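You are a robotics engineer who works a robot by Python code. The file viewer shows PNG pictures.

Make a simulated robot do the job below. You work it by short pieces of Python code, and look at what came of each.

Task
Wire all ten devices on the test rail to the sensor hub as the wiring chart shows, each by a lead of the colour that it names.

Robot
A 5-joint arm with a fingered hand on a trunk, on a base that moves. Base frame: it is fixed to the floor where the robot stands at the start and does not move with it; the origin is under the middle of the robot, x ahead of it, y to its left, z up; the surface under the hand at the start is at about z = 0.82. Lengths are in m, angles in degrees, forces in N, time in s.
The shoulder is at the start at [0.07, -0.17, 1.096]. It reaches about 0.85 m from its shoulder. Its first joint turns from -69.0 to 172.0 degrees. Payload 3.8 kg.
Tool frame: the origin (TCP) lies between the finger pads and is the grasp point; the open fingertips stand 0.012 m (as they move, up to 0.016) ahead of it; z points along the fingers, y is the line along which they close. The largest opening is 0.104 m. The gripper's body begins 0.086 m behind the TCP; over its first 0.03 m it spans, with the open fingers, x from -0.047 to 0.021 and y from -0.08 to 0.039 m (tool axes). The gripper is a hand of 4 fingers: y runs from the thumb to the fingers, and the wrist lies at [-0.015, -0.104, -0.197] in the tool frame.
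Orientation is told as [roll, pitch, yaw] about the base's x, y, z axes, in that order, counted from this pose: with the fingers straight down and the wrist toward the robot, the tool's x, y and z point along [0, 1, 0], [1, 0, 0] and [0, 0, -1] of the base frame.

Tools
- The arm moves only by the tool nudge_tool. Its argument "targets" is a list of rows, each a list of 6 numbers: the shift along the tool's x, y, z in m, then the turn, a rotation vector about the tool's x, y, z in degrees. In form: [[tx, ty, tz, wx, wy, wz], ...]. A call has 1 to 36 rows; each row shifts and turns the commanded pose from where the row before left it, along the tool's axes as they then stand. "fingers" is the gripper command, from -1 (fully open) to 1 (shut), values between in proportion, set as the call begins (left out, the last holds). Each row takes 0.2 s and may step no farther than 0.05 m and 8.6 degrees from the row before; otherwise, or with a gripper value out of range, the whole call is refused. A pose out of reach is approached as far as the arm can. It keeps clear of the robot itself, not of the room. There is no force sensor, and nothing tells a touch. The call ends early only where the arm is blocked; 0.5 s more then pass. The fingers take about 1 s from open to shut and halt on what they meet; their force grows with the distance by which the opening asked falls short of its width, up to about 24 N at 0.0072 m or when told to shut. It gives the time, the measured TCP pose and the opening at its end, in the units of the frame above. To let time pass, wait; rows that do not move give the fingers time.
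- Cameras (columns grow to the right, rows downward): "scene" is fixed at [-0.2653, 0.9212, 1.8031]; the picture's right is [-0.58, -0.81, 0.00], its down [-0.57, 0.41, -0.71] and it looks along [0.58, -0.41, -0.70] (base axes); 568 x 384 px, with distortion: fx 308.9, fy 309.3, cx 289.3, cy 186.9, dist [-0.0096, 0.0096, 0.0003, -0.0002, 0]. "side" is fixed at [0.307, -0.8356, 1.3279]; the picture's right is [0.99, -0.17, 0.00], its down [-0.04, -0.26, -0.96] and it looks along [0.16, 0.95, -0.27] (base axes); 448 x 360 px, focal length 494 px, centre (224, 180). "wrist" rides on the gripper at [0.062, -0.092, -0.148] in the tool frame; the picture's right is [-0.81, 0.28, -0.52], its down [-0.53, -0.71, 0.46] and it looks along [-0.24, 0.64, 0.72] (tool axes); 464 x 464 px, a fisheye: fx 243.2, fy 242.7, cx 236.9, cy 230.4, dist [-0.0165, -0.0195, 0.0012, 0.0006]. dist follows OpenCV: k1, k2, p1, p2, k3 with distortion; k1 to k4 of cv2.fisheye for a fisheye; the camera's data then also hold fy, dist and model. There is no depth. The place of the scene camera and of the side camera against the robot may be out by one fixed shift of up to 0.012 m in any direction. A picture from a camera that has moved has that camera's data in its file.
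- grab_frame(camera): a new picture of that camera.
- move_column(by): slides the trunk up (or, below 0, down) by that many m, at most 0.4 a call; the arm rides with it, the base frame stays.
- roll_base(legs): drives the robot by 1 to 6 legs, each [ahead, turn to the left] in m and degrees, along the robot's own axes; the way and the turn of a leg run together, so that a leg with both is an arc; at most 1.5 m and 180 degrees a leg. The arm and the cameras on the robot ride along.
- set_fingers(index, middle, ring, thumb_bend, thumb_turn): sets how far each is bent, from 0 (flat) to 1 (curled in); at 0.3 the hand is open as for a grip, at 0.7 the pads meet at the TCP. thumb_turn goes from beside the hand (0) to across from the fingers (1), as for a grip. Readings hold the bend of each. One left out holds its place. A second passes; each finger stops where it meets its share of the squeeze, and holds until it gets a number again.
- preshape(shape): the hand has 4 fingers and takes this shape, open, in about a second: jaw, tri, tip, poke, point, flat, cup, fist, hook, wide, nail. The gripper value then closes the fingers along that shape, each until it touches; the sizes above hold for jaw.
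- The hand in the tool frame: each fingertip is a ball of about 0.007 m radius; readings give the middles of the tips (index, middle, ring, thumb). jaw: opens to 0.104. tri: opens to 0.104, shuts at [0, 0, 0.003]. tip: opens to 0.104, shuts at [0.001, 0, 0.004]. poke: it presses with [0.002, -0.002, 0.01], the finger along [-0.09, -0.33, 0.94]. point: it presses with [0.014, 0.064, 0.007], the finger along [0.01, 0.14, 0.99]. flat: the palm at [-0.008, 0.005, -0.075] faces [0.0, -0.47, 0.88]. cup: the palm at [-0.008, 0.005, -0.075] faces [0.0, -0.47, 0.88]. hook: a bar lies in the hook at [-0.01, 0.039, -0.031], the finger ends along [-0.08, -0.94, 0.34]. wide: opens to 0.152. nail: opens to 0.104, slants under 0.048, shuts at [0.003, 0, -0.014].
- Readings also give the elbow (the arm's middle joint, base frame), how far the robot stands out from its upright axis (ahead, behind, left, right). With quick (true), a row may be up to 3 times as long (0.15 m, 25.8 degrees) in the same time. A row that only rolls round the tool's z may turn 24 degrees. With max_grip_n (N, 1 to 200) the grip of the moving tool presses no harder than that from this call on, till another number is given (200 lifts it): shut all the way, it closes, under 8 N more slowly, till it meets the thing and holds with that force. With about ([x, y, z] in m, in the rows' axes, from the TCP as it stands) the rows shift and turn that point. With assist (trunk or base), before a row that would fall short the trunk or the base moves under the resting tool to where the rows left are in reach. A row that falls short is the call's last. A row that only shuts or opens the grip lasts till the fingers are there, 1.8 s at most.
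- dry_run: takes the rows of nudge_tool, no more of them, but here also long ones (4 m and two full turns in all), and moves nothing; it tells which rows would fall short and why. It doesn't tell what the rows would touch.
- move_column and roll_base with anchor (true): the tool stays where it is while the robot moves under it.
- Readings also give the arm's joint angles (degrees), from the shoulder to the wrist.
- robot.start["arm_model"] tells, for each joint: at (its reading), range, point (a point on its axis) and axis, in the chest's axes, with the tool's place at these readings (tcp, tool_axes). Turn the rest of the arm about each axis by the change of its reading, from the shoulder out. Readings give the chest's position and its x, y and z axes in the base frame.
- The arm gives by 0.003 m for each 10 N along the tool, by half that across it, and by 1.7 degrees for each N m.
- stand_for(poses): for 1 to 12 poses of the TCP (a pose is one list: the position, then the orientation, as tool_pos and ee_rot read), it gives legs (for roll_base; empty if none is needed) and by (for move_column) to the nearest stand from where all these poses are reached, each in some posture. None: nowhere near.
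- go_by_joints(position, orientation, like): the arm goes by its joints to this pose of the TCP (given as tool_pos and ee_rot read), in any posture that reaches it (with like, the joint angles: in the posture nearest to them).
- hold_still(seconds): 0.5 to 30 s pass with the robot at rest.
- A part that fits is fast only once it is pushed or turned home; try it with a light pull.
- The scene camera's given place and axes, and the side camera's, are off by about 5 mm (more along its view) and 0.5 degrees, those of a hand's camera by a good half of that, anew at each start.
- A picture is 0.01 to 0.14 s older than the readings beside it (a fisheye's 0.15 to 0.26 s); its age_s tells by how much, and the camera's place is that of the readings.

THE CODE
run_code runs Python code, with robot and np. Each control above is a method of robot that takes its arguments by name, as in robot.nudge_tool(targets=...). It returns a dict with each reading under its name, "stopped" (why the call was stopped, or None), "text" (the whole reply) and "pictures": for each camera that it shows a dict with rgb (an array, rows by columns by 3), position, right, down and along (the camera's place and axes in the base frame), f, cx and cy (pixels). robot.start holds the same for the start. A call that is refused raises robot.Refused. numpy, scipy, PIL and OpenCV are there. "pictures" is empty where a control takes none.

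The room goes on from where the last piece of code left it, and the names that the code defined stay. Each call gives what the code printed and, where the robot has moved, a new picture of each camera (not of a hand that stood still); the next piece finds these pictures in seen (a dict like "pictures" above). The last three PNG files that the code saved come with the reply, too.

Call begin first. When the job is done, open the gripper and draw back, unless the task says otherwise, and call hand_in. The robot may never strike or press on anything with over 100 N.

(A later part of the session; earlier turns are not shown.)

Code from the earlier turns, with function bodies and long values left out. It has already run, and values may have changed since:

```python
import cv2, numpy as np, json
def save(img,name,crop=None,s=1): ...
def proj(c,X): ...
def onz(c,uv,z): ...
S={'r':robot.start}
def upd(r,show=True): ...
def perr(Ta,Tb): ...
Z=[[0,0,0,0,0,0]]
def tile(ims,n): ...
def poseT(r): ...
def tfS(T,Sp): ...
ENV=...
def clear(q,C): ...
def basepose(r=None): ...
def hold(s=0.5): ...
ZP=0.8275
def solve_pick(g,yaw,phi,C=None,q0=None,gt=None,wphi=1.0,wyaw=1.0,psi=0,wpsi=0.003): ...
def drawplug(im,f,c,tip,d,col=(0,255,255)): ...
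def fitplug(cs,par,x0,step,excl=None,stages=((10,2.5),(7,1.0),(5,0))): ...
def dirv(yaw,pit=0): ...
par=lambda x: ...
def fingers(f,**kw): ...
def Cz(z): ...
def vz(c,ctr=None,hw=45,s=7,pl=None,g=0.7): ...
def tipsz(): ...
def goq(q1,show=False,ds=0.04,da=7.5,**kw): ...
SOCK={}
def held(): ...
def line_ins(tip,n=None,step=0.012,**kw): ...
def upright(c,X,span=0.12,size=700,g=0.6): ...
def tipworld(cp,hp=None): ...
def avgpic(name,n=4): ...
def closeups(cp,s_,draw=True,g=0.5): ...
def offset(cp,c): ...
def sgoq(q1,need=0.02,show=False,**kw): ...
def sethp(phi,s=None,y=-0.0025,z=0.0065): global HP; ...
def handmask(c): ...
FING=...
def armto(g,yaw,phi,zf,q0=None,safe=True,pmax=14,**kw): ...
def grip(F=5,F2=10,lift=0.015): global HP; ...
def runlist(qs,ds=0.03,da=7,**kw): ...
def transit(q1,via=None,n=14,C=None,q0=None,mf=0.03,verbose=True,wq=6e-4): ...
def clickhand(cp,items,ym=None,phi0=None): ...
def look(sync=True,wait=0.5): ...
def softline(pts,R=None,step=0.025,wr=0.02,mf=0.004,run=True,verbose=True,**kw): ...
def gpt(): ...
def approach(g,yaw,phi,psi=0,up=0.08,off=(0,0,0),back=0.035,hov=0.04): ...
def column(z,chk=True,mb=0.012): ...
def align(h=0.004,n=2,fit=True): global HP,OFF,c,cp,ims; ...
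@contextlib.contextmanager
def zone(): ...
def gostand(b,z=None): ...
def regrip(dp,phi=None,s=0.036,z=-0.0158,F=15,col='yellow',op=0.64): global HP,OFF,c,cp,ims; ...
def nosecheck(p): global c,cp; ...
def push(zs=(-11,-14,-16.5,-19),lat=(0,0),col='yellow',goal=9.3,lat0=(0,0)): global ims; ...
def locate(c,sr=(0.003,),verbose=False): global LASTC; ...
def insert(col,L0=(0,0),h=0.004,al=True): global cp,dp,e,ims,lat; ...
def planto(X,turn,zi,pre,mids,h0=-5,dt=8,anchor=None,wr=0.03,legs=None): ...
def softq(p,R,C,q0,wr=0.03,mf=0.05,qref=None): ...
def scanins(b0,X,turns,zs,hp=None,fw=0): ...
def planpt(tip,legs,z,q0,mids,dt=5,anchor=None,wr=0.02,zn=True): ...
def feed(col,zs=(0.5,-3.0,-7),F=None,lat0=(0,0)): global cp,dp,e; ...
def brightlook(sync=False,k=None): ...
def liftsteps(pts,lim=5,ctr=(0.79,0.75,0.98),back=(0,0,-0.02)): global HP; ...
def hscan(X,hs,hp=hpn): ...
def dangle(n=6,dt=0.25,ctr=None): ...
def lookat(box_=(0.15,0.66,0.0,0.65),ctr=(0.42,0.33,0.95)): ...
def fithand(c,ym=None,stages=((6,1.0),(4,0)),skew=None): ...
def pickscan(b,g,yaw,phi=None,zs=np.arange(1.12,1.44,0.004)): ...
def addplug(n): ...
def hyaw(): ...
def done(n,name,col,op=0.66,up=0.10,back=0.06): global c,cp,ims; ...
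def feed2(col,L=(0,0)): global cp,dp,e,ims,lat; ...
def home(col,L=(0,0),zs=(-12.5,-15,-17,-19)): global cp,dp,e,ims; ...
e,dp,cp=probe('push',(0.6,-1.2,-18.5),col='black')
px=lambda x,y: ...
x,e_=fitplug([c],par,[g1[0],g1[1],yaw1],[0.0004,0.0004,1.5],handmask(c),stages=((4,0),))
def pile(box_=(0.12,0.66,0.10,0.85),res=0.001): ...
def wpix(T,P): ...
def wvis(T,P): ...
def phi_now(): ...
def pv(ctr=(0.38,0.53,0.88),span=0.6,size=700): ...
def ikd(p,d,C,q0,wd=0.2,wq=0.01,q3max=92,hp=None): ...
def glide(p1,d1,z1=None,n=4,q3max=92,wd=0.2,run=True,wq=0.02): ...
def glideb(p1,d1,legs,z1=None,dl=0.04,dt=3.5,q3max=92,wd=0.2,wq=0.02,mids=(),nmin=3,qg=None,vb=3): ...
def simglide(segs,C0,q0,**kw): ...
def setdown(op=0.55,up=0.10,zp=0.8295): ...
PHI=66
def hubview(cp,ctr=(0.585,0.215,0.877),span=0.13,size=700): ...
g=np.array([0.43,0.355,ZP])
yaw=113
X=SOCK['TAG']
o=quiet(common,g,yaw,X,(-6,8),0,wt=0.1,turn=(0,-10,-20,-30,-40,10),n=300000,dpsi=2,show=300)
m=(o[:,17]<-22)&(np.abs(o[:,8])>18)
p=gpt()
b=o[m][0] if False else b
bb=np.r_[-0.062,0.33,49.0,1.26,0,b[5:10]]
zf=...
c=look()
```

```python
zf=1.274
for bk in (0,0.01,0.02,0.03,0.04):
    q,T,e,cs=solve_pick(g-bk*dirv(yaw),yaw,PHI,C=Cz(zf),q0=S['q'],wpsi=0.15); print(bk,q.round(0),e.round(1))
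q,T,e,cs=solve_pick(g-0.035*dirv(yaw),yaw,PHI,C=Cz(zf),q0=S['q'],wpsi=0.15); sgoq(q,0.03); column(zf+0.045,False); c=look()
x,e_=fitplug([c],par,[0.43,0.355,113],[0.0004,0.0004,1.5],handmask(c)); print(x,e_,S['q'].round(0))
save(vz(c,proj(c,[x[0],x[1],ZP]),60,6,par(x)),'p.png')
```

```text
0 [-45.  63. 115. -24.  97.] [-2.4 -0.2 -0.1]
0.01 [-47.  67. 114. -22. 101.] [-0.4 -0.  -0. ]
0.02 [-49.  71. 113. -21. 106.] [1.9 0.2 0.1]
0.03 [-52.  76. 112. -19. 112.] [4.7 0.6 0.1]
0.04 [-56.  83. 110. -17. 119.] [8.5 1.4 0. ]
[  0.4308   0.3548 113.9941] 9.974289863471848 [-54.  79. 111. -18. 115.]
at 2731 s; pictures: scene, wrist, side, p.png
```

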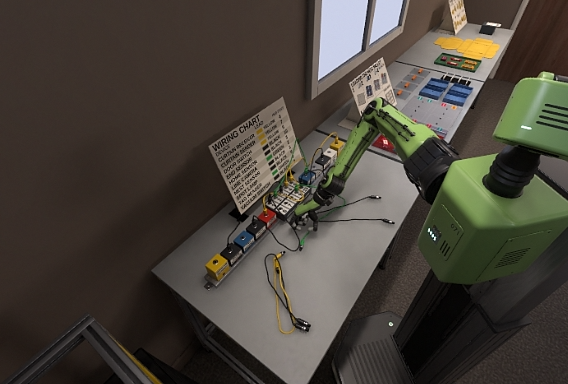

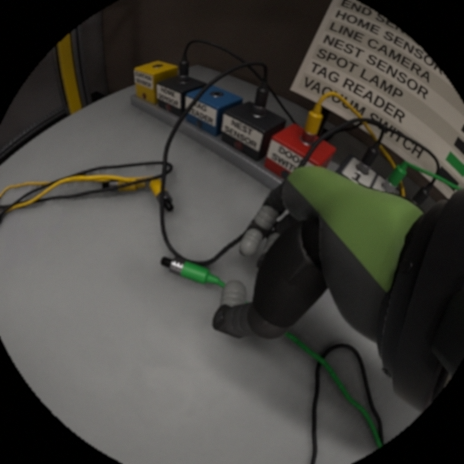

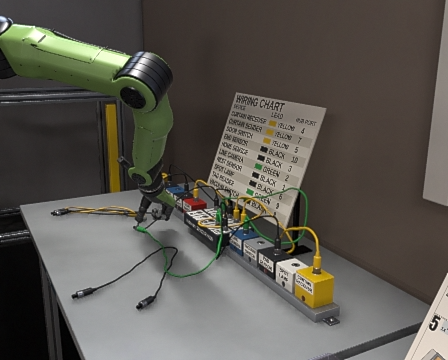

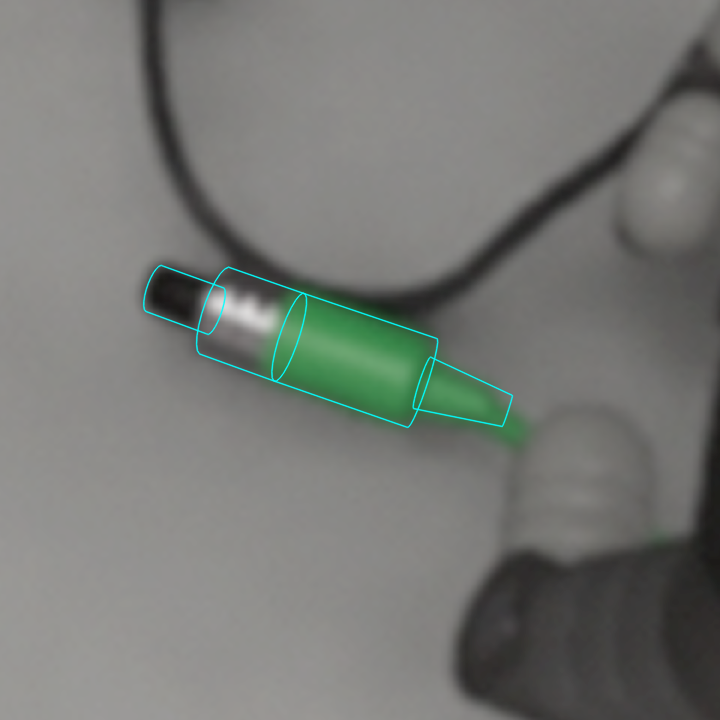

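```python
g1=np.array([x[0],x[1],ZP])+0.0005*dirv(x[2]); yaw1=x[2]; fingers(0.55)
def lowq(gp,yaw_,C,cl=0.0012,q0=None):
    gp=np.array(gp,float).copy(); q=S['q'] if q0 is None else q0
    for k in range(3):
        q,T,e,cs=solve_pick(gp,yaw_,PHI,C=C,q0=q,wpsi=0.15); f_=tfS(T,FING); lo=(f_[:,2]-f_[:,3]).min()-0.82; gp[2]+=cl-lo
    return q,e,gp[2]
print(ENV['table'],lowq(g1,yaw1,Cz(zf),0.0))
q,e,zz=lowq(g1-0.03*dirv(yaw1),yaw1,Cz(zf),0.002); print(q.round(0),e.round(1),zz); goq(q); column(zf+0.02,False); c=look(); ims=[vz(c,np.array([225,262]),65,4)]
column(zf+0.006,False); column(zf,False); c=look(); ims.append(vz(c,np.array([225,262]),65,4)); print(tipsz()[[0,3]],perr(S['Tc'],poseT(S['r']))[:3].round(1)); save(np.hstack(ims),'a.png')
```

```text
open 0.0245 tips [[0.0025, 0.0194, -0.0124], [-0.0081, -0.0038, -0.0474]] [0.002, -0.0205, -0.0148]
(array([ 0.472 , -0.8575,  0.79  ]), array([0.338 , 1.6425, 0.03  ]), array([[1., 0., 0.],
       [0., 1., 0.],
       [0., 0., 1.]])) (array([-45.1378,  63.0193, 114.1908, -22.5487,  96.5272]), array([-2.7065, -0.2038, -0.1672]), np.float64(0.8272058815369802))
[-54.  80. 112. -18. 116.] [6.5 1.  0. ] 0.8314886590290649
[0.8276 0.8326] [-0.   0.4 -0. ]
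at 2735 s; pictures: scene, wrist, side, a.png
```

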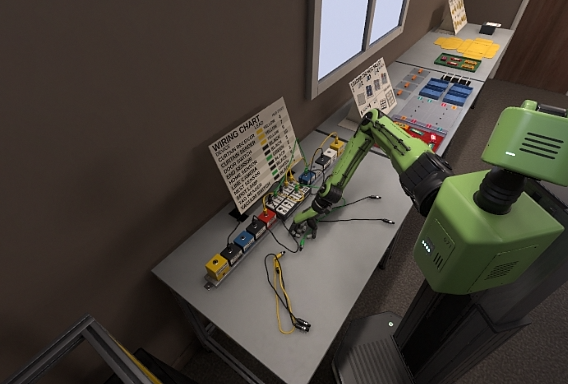

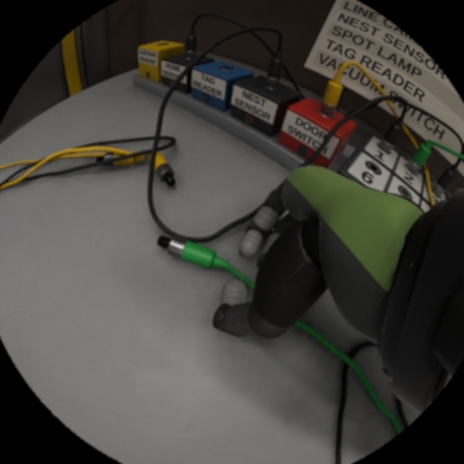

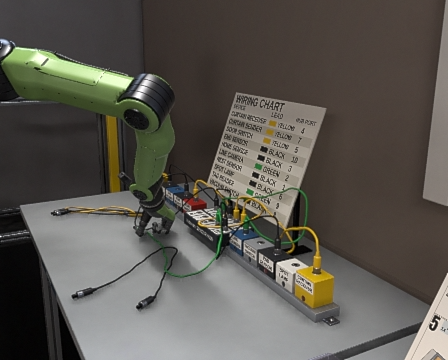

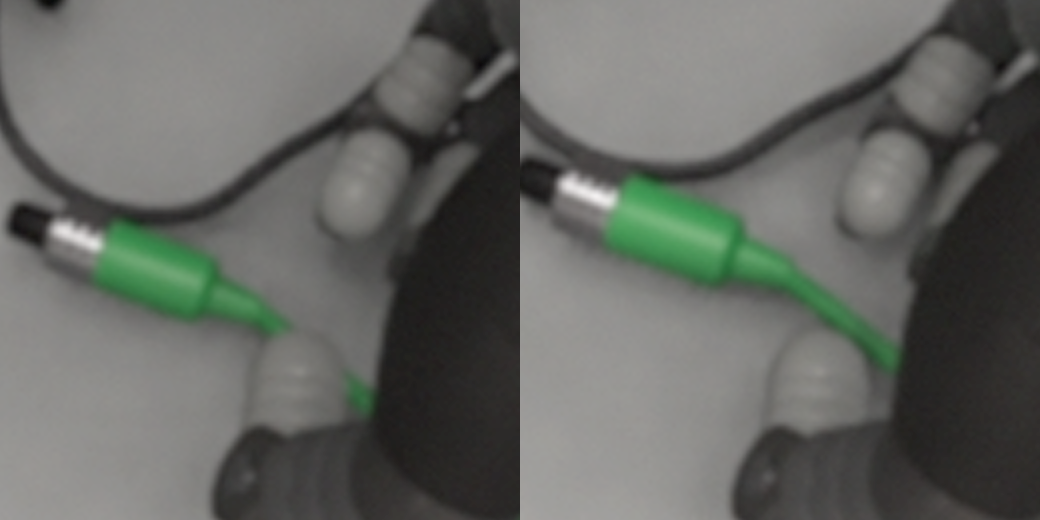

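```python
ims=[]
for bk in (0.024,0.018,0.012,0.006,0.0):
    q,e,zz=lowq(g1-bk*dirv(yaw1),yaw1,S['C'],0.0018); goq(q,ds=0.004,da=2)
    if bk in (0.018,0.012,0.0): c=look(False); ims.append(vz(c,np.array([225,262]),65,4)); print(bk,e.round(1),tipsz()[[0,3]],perr(S['Tc'],poseT(S['r']))[:3].round(1))
save(np.hstack(ims),'a.png')
```

```text
0.018 [2.2 0.3 0.1] [0.8298 0.8318] [ 1.1 -0.6  1.2]
0.012 [0.5 0.1 0. ] [0.8281 0.8288] [ 0.2 -1.7 -0.8]
0.0 [-2.3 -0.2 -0.1] [0.8294 0.8288] [ 0.2 -0.1  0.2]
at 2741 s; pictures: scene, wrist, side, a.png
```

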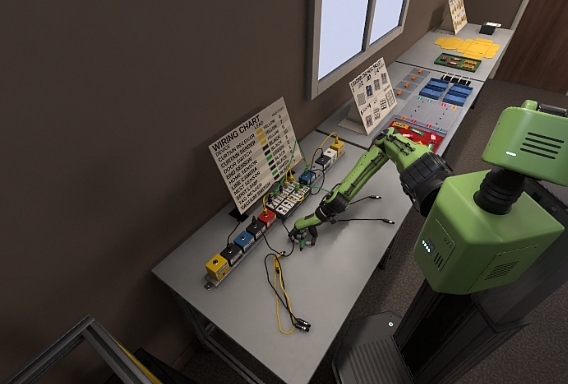

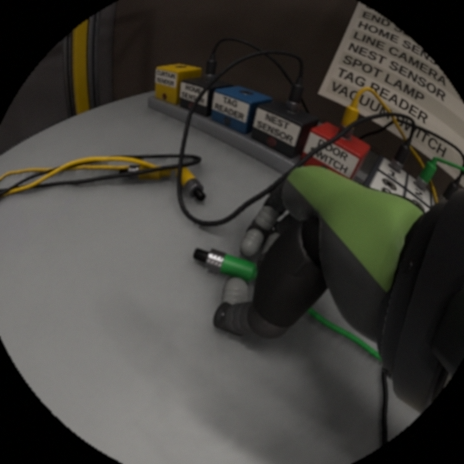

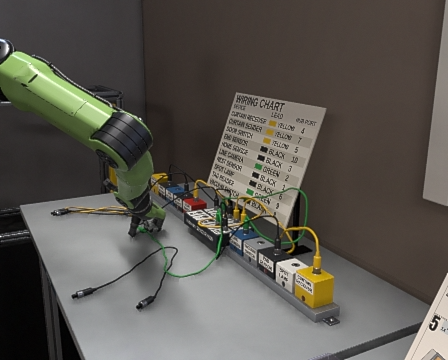

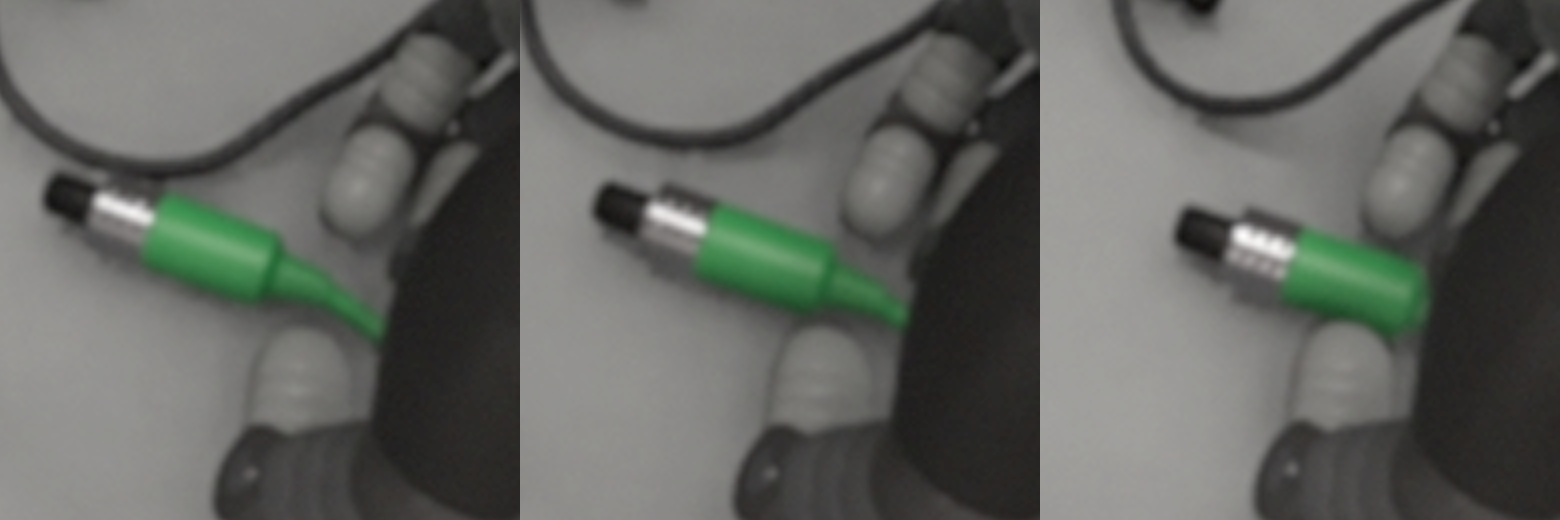

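```python
d=-0.002; r=robot.move_column(by=d); upd(r,False); S['C']=S['C'].copy(); S['C'][2,3]+=d; S['Tc']=S['Tc'].copy(); S['Tc'][2,3]+=d; hold(); print(tipsz()[[0,3]])
im=grip(5,12); p=gpt(); softline([p+[-0.03,-0.01,0.01]],step=0.01); column(S['C'][2,3]+0.03,False)
sethp(64,0.035,-0.001,-0.014); c=look(); HP,im2=fithand(c); save(np.hstack([im,im2]),'a.png'); print(S['r']['opening'])
scanins(basepose(),X,(0,-5,5),(1.2,1.24,1.28,1.32))
```

```text
[0.8294 0.8281]
open 0.0102 tips [[0.0025, 0.011, -0.0134], [-0.0085, -0.0034, -0.0496]] [0.0032, -0.0144, -0.0164]
hand fit tip [0.031  0.0007 0.0055] phi 60.5 skew 3.0 pinch at s=0.0345 y=-0.0011 z=-0.0114 rms 8.6 tips z -0.0138 -0.0153 sep 0.0257
opening 0.0085
softline end [-52.  72. 122. -32. 105.] [0.401 0.345 0.851] x [-0.36  0.87  0.34] z [-0.19  0.29 -0.94] clear 0.060 self 0.212 f 0.022
hand fit tip [0.0312 0.0007 0.0058] phi 60.8 skew 3.0 pinch at s=0.0347 y=-0.0011 z=-0.0111 rms 7.2 tips z -0.0138 -0.0153 sep 0.0257
0.0085
0 1.2 h -12 dh -2.7 [  7.  32. 112. -61. -39.] f 0.0059 plugHOME b 0.050 a 0.032
0 1.24 h -9 dh -2.7 [  4.  31. 108. -52. -40.] f 0.0082 plugHOME b 0.051 a 0.066
0 1.28 h -7 dh -2.3 [  2.  29. 102. -43. -42.] f 0.0103 plugHOME b 0.051 a 0.100
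0 1.32 h -5 dh -1.8 [  1.  27.  95. -35. -44.] f 0.0120 plugHOME b 0.052 a 0.133
-5 1.2 h -11 dh -1.7 [ 12.  22. 110. -60. -50.] f 0.0063 plugHOME b 0.050 a 0.014
-5 1.24 h -10 dh -1.6 [  9.  21. 105. -52. -51.] f 0.0077 plugHOME b 0.051 a 0.048
-5 1.28 h -8 dh -1.5 [  7.  20. 100. -44. -52.] f 0.0091 plugHOME b 0.051 a 0.083
-5 1.32 h -7 dh -1.2 [  6.  19.  93. -36. -53.] f 0.0102 plugHOME b 0.051 a 0.119
5 1.2 h -12 dh -4.5 [  0.  43. 115. -60. -25.] f 0.0058 plugHOME b 0.050 a 0.067
5 1.24 h -7 dh -4.5 [ -3.  42. 110. -50. -26.] f 0.0098 plugHOME b 0.051 a 0.102
5 1.28 h -4 dh -3.6 [ -6.  40. 104. -40. -29.] f 0.0129 plugHOME b 0.052 a 0.133
5 1.32 h -1 dh -2.4 [ -6.  37.  97. -31. -33.] f 0.0145 plugHOME b 0.053 a 0.131
at 2749 s; pictures: scene, wrist, side, a.png
```

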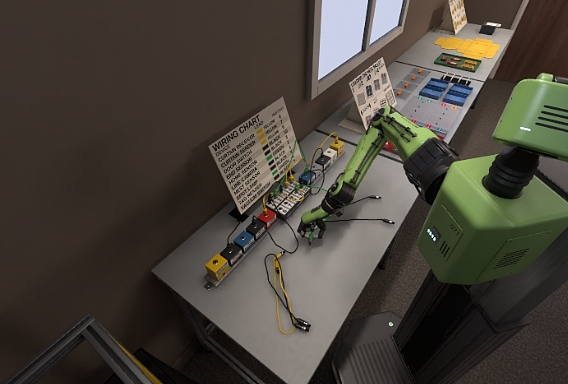

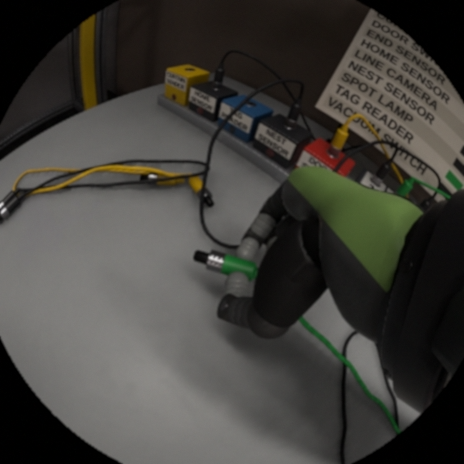

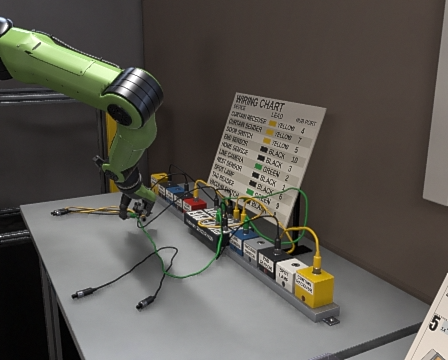

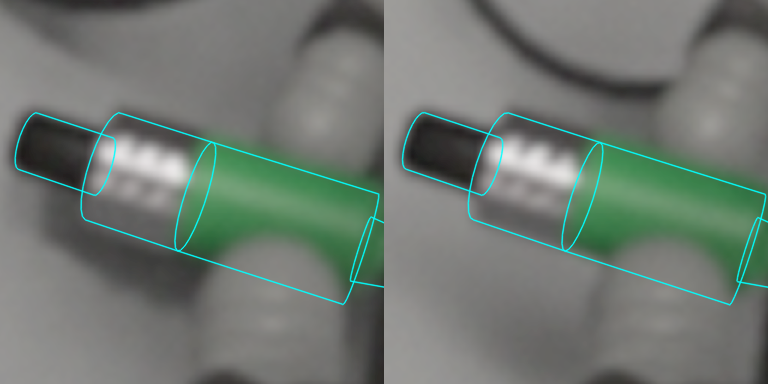

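```python
pl=planto(X,0,1.32,(-0.07,0.01,0.06),[(0.40,0.42,0.97)],h0=-5,dt=2,wr=0.02,anchor=SOCK[9]+[0,0,0.047])
qs,mc=transit(pl['q1'],via=[(0.39,0.40,0.95),(0.44,0.49,0.98)],C=Cz(1.32),n=12)
```

```text
h [-4.9577] [  1.  27.  95. -35. -44.]
end q [ -4.  27. 118. -51. -44.] [0.541 0.508 0.976]
0 [0 0] z 1.32 [-46.  68. 128. -38.  80.] [0.4  0.38 0.9 ] [0.4  0.38 0.9 ] rot 8 d [-0.5  0.8 -0.3] clr 0.056
1 [0 0] z 1.32 [-32.  55. 133. -41.  31.] [0.43 0.44 0.95] [0.43 0.44 0.95] rot 18 d [-0.5  0.5 -0.7] clr 0.088
2 [0 0] z 1.32 [-14.  34. 125. -48. -19.] [0.5  0.48 0.97] [0.5  0.48 0.97] rot 8 d [-0.2  0.2 -1. ] clr 0.062
steps 3 worst 0.056 last 0.025 dq [ 10.  -7.  -7.  -3. -25.] box [0.4  0.36 0.88] [0.5  0.48 0.97]
max dist to anchor 0.317
   [-47.  71. 130. -40.  81.] [0.4  0.38 0.92] d [-0.5  0.8 -0.4] z [-0.   0.2 -1. ]
   [-37.  61. 132. -37.  44.] [0.41 0.43 0.96] d [-0.6  0.5 -0.6] z [ 0.3  0.2 -0.9]
   [-22.  37. 130. -41.   8.] [0.44 0.48 0.98] d [-0.4  0.5 -0.8] z [ 0.6  0.2 -0.8]
   [ -9.  29. 122. -49. -30.] [0.5  0.5  0.98] d [-0.1  0.2 -1. ] z [ 0.8 -0.  -0.6]
   [ -4.  27. 118. -51. -44.] [0.53 0.51 0.98] d [-0.  0. -1.] z [ 0.9 -0.1 -0.5]
transit clear 0.063 self 0.134
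at 2749 s; pictures: none, as the robot has not moved
```

```python
column(1.32,False); robot.nudge_tool(targets=Z,fingers=1.0,max_grip_n=13); runlist(qs,ds=0.02,da=6); assert held()
line_ins(X+[-0.03,0.003,0.05]); line_ins(X+[-0.008,0.0,0.035])
c=look(); cp=locate(c); s_=avgpic('side',6); vs,ims_=closeups(cp,s_); save(tile(ims_,2),'a.png'); print(S['r']['opening'],S['r']['fingertips'])
```

```text
0.0085 [[0.0025, 0.0117, -0.0138], [-0.0082, -0.0021, -0.0583], [-0.0253, -0.0053, -0.0652], [0.0036, -0.014, -0.0153]]
at 2758 s; pictures: scene, wrist, side, a.png
```

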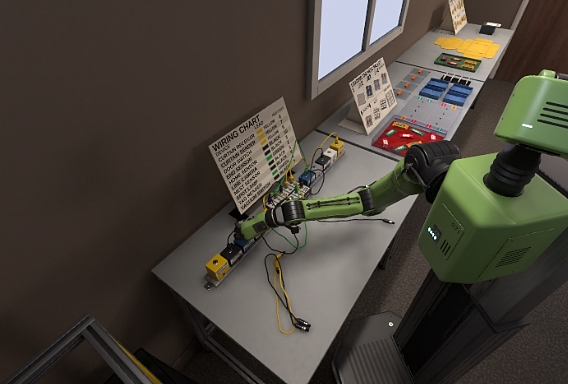

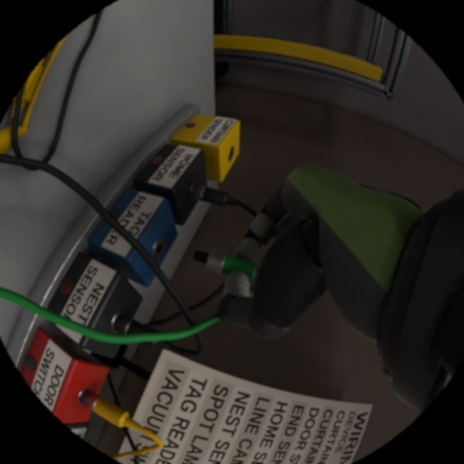

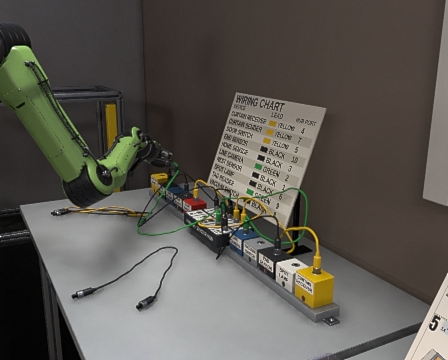

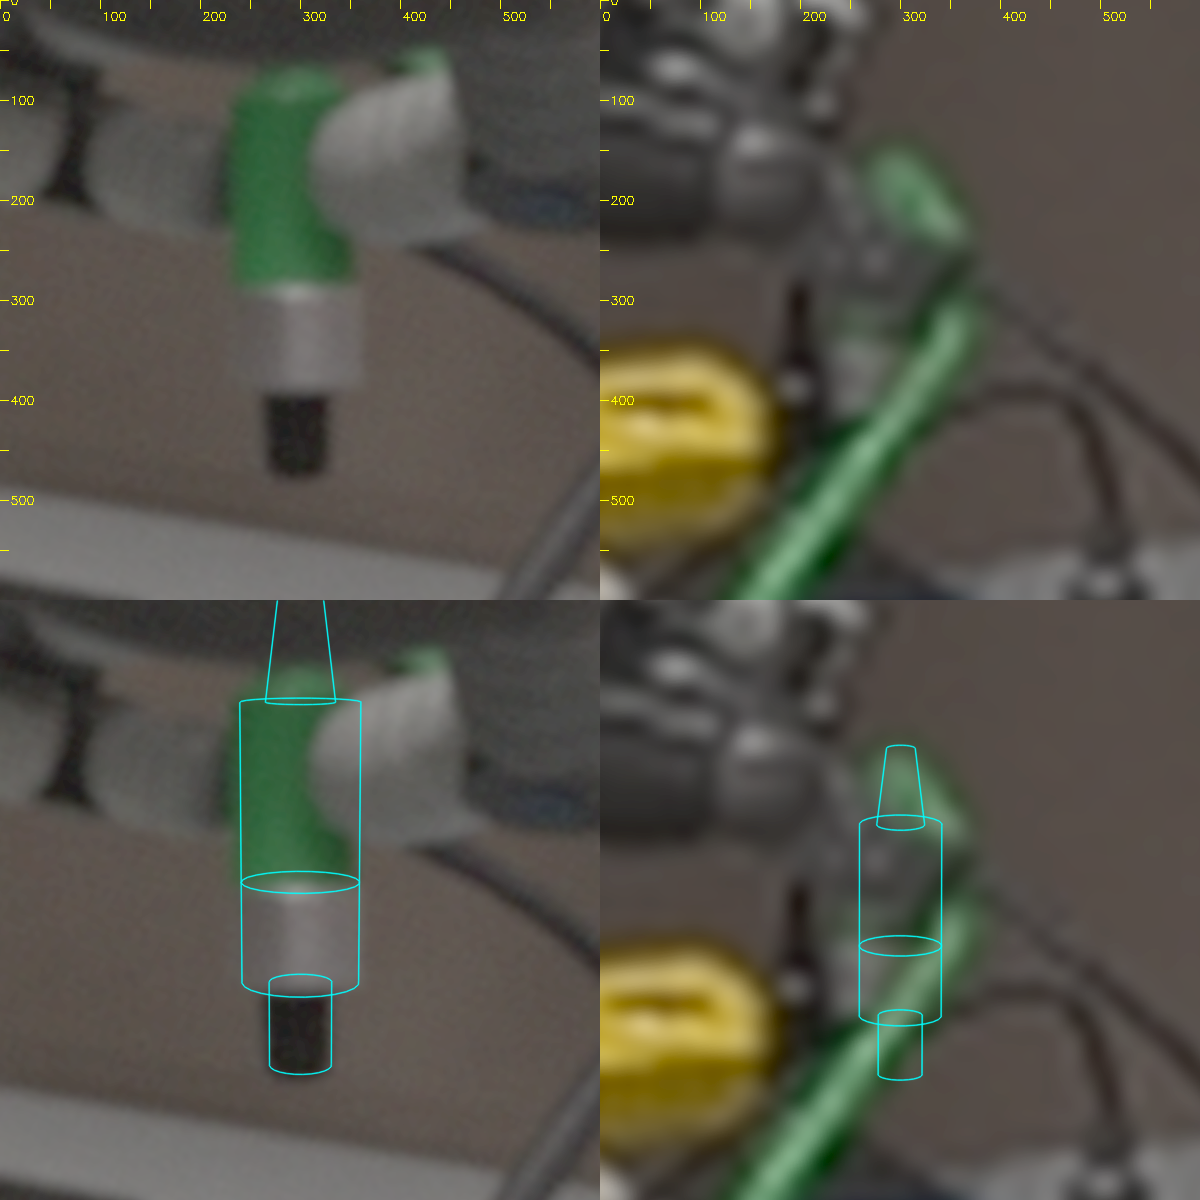

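```python
HP=clickhand(cp,[(vs[0],np.array([297,472]),(291,190),0.0003),(vs[1],np.array([264,472]),(290,240),0.0007)],phi0=66); OFF=offset(cp,c)
vs,ims_=closeups(cp,s_); t,d=tipworld(cp); sc_=avgpic('scene',6); v=upright(sc_,t+[0,0,0.02],0.12,600,0.7); im=v['rgb'].copy(); drawplug(im,lambda x:x,v,t,d); save(np.hstack(ims_[2:]+[im]),'a.png'); print(OFF*1000,t,d)
```

```text
tip [ 0.0334 -0.0032 -0.001 ] phi 68.3 skew -2.8 pinch at s=0.0349 y=-0.0015 z=-0.0139 res [-0.3  0.   0.1  0.4  0.1 -0.2 -0.4 -1.1  0.2  0.2]
[-0.0431  0.5298 -1.1259] [0.5845 0.4962 0.9213] [-0.1442 -0.0878 -0.9856]
at 2758 s; pictures: a.png
```

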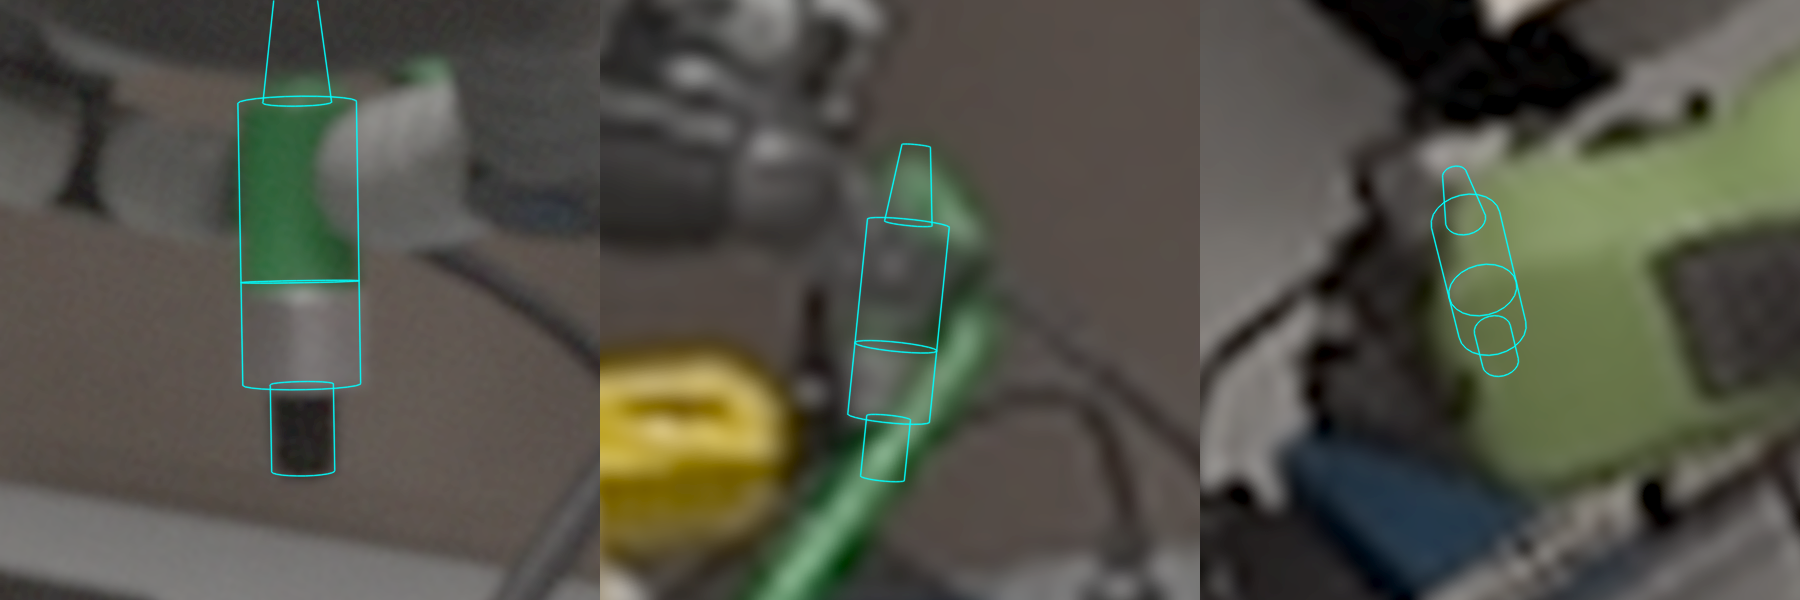

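```python
line_ins(X+[0,0,0.03]-OFF); line_ins(X+[0,0,0.014]-OFF)
c=look(); cp=locate(c); s_=avgpic('side',8); vs,ims_=closeups(cp,s_); save(tile(ims_,2),'a.png'); print(S['r']['opening'],hyaw(),S['q'].round(0),clear(S['q'],S['C'])['f'])
```

```text
0.0081 2.660907902918764 [ -3.  31.  96. -21. -42.] (np.float64(0.019565310828440527), 'plugbNEST')
at 2761 s; pictures: scene, wrist, side, a.png
```

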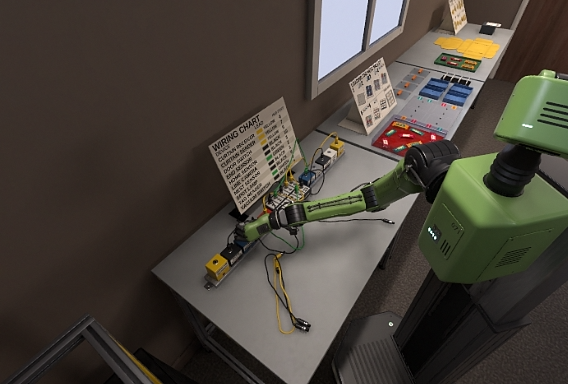

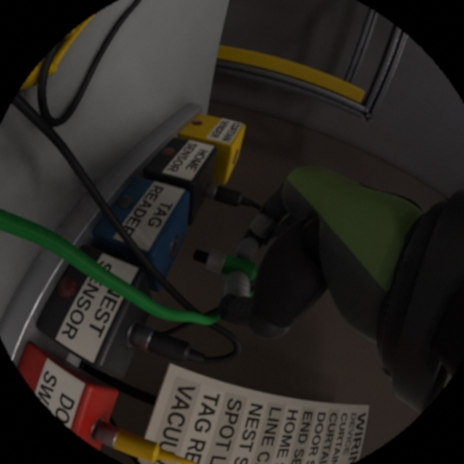

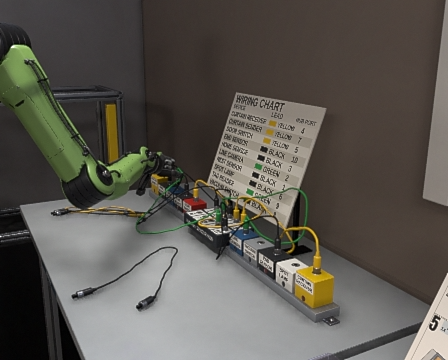

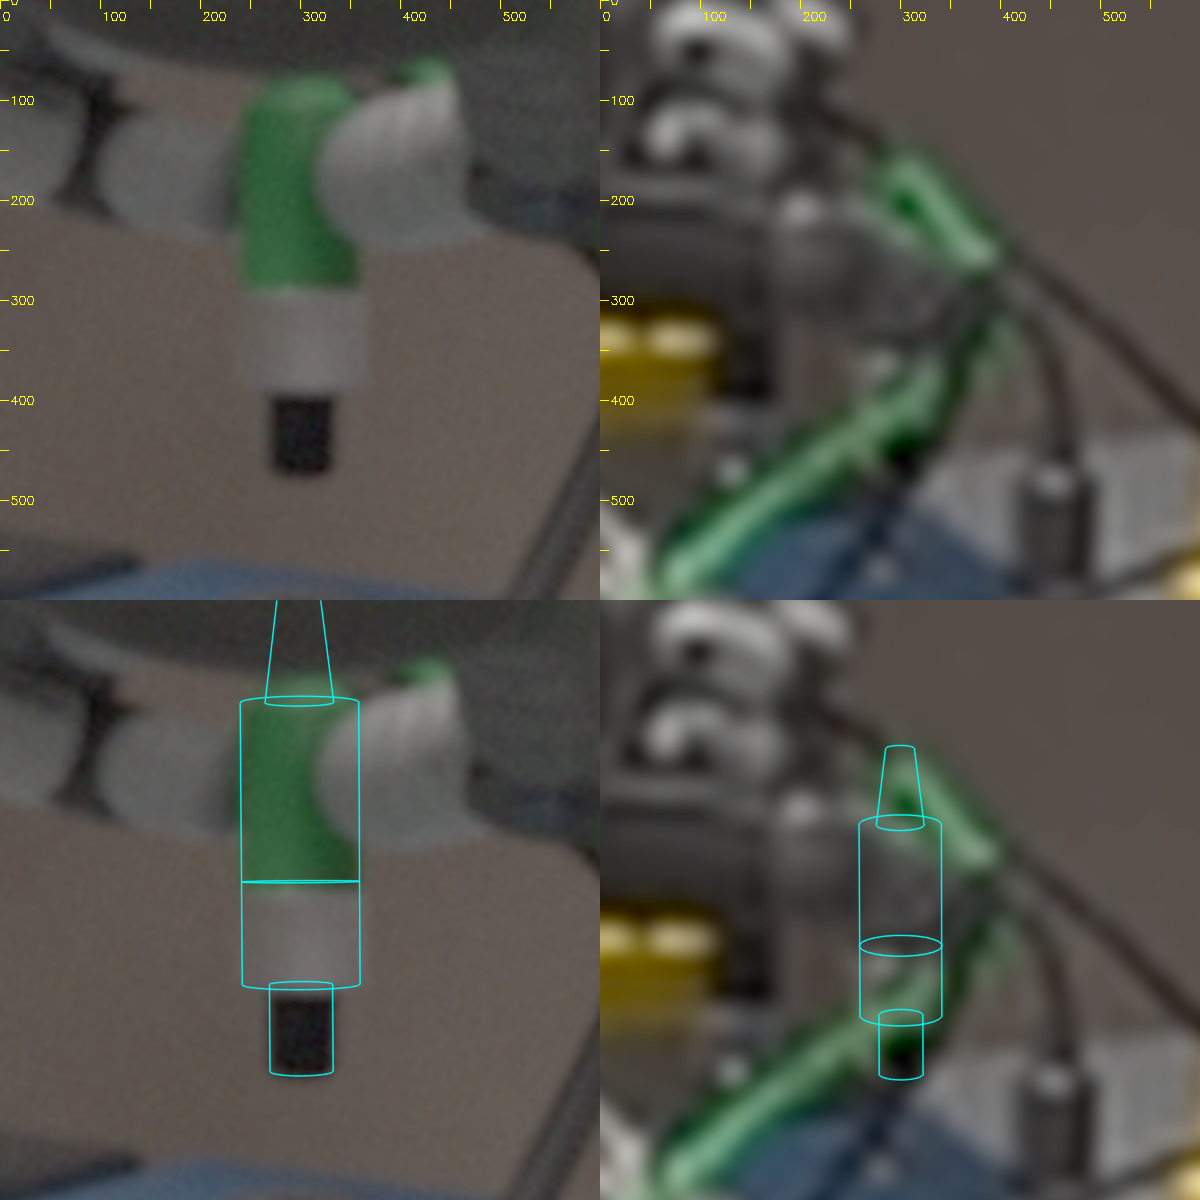

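```python
e=align(0.004,3,fit=False); im=nosecheck((0,0,1.5)); save(np.vstack([cv2.resize(np.hstack(ims),(900,300)),im]),'a.png'); print(hyaw(),S['r']['opening'])
```

```text
tip err [-1.6  0.2  3.6] d [-0.006  0.001 -1.   ] OFF [ 1.   1.1 -0.4]
tip err [ 0.9 -0.4  4.3] d [-0.004  0.    -1.   ] OFF [-0.6  1.3 -0.9]
tip err [-0.5 -0.   3.3] d [-0.005  0.001 -1.   ] OFF [ 0.4  0.9 -0.5]
hand [-0.3 -0.1  2.2]
wrist right [ 0.56 -0.83]; side right [ 0.92 -0.38]; 3.014030520867899 0.0081
at 2765 s; pictures: scene, wrist, side, a.png
```

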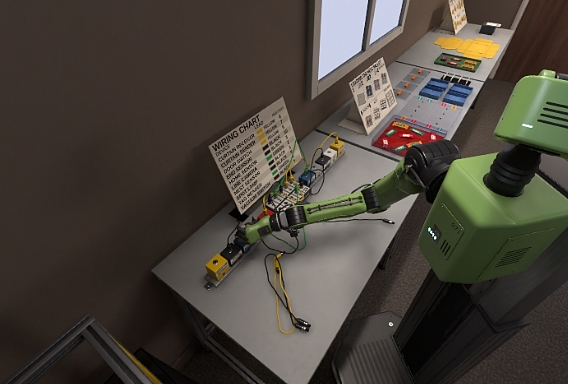

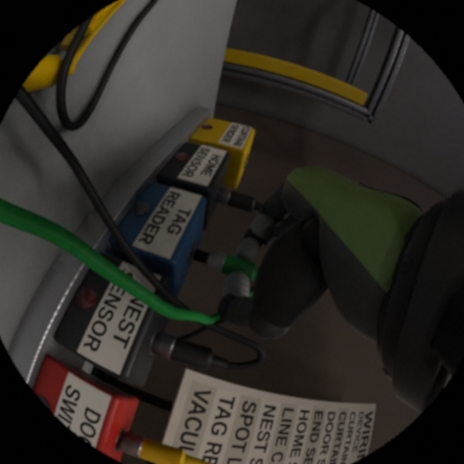

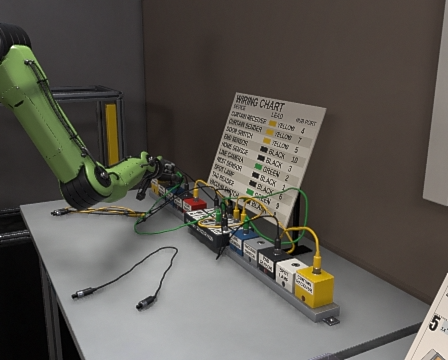

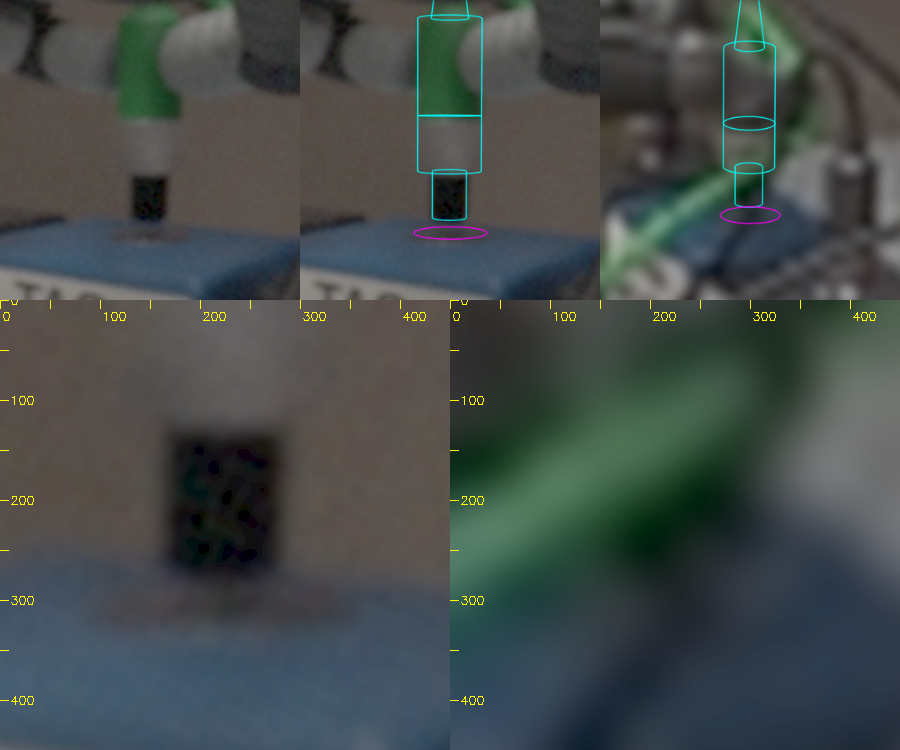

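```python
L=(-0.2,-0.1); feed2('green',L)
```

```text
in (np.float64(-0.2), np.float64(-0.1), 0.5) hand [-0.2  0.   1.2] depth -0.5 open 0.0081 [0.0025, 0.0117, -0.0138] [0.0036, -0.014, -0.0153]
in (np.float64(-0.2), np.float64(-0.1), -3) hand [-0.5  0.  -2. ] depth 2.1 open 0.0081 [0.0025, 0.0117, -0.0138] [0.0022, -0.0136, -0.0152]
in (-0.0, -0.7, -6.5) hand [-0.6 -0.7 -5.2] depth 5.2 open 0.0074 [0.0053, 0.0104, -0.0131] [0.0022, -0.0126, -0.0158]
in (0.2, -0.8, -9.5) hand [-0.8  0.6 -5.9] depth 6.1 open 0.0074 [0.0053, 0.0104, -0.0131] [0.0022, -0.0126, -0.0158]
at 2769 s; pictures: scene, wrist, side, a.png
```

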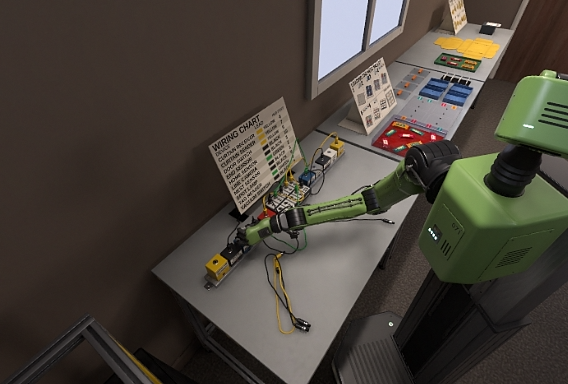

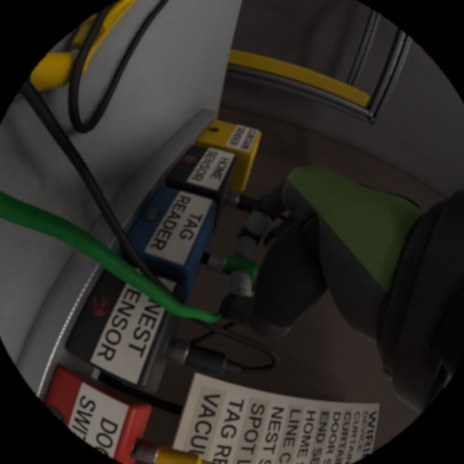

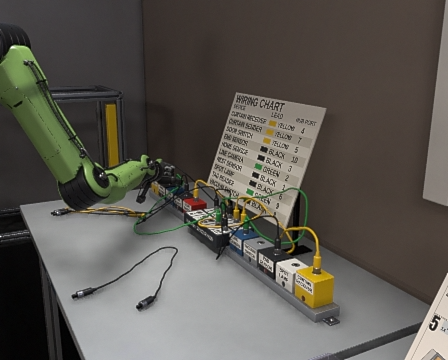

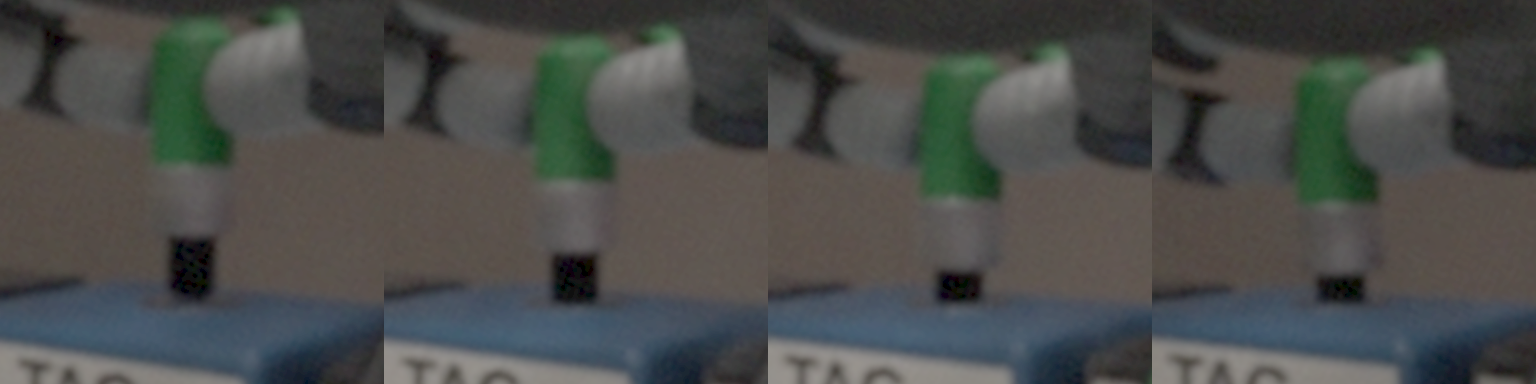

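```python
ims=[]; dp=regrip(dp,68,col='green'); e,dp,cp=push((-10,-13,-15.5,-18),(0,-0.6),'green'); save(tile(ims,4),'a.png')
```

```text
open 0.0205 tips [[0.0033, 0.0168, -0.0141], [-0.0095, -0.0038, -0.0477]] [0.0018, -0.0185, -0.0149]
free depth 5.9
trunk moved 0.0040000000000000036
err [-0.6 -0.5  0.5]
err [-0.5 -0.5 -0.2]
open 0.0101 tips [[0.004, 0.0114, -0.0133], [-0.0092, -0.0035, -0.0518]] [0.0032, -0.0142, -0.0149]
open 0.0088 depth 5.5
push (0.0, -0.6, -10) hand [-0.6  0.7 -7.3] depth 5.8 open 0.0088 [0.0028, 0.0112, -0.0128] [0.0025, -0.0133, -0.0162]
push (0.3, -1.0, -13) hand [-0.7  1.4 -8.7] depth 6.4 open 0.0088 [0.0028, 0.0112, -0.0128] [0.0006, -0.0126, -0.0159]
push (0.8, -1.9, -15.5) hand [-0.2  1.  -9.3] depth 6.6 open 0.0088 [0.0028, 0.0112, -0.0128] [0.0006, -0.0126, -0.0159]
push (0.9, -2.5, -18) hand [  0.1   0.7 -10.1] depth 7.1 open 0.0088 [0.0028, 0.0112, -0.0128] [0.0006, -0.0126, -0.0159]
at 2780 s; pictures: scene, wrist, side, a.png
```

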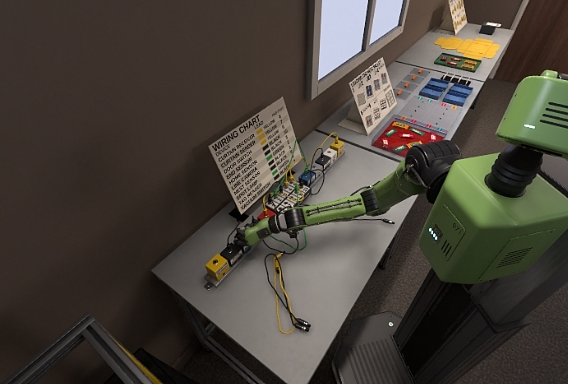

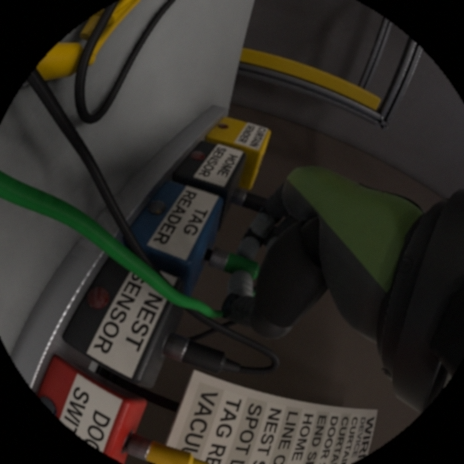

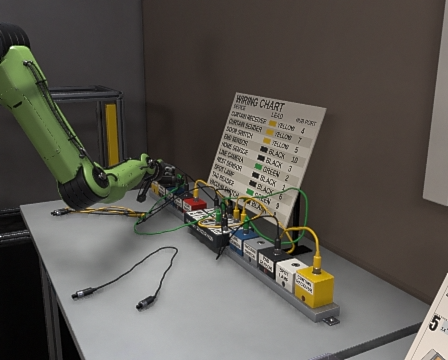

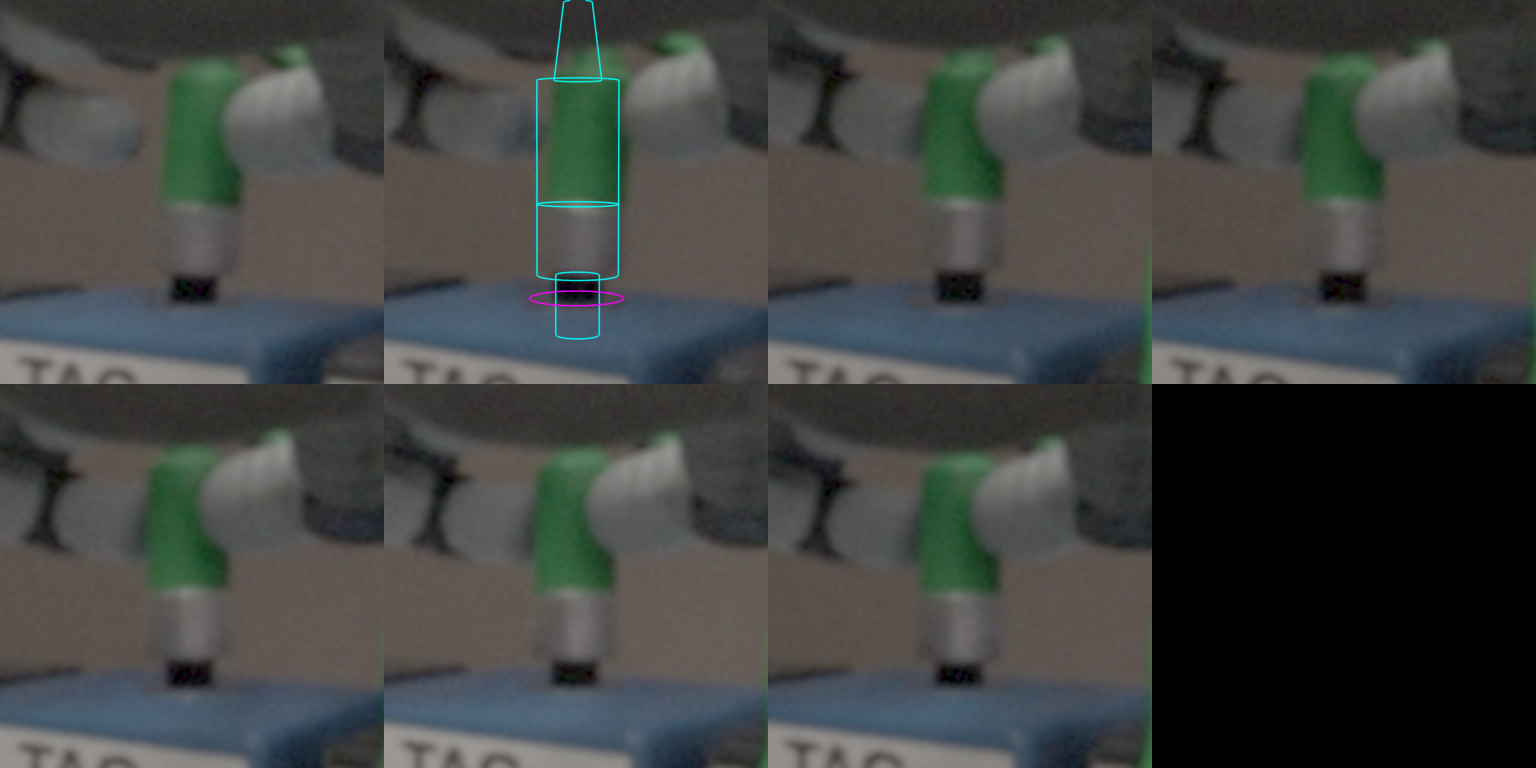

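```python
ims=[]; e,dp,cp=push((-20,-22),(0.9,-2.9),'green'); save(tile(ims,4),'a.png')
```

```text
push (0.9, -2.9, -20) hand [ -0.1   0.3 -14.2] depth 11.7 open 0.0088 [0.0028, 0.0112, -0.0128] [0.0006, -0.0126, -0.0159]
at 2781 s; pictures: scene, wrist, side, a.png
```

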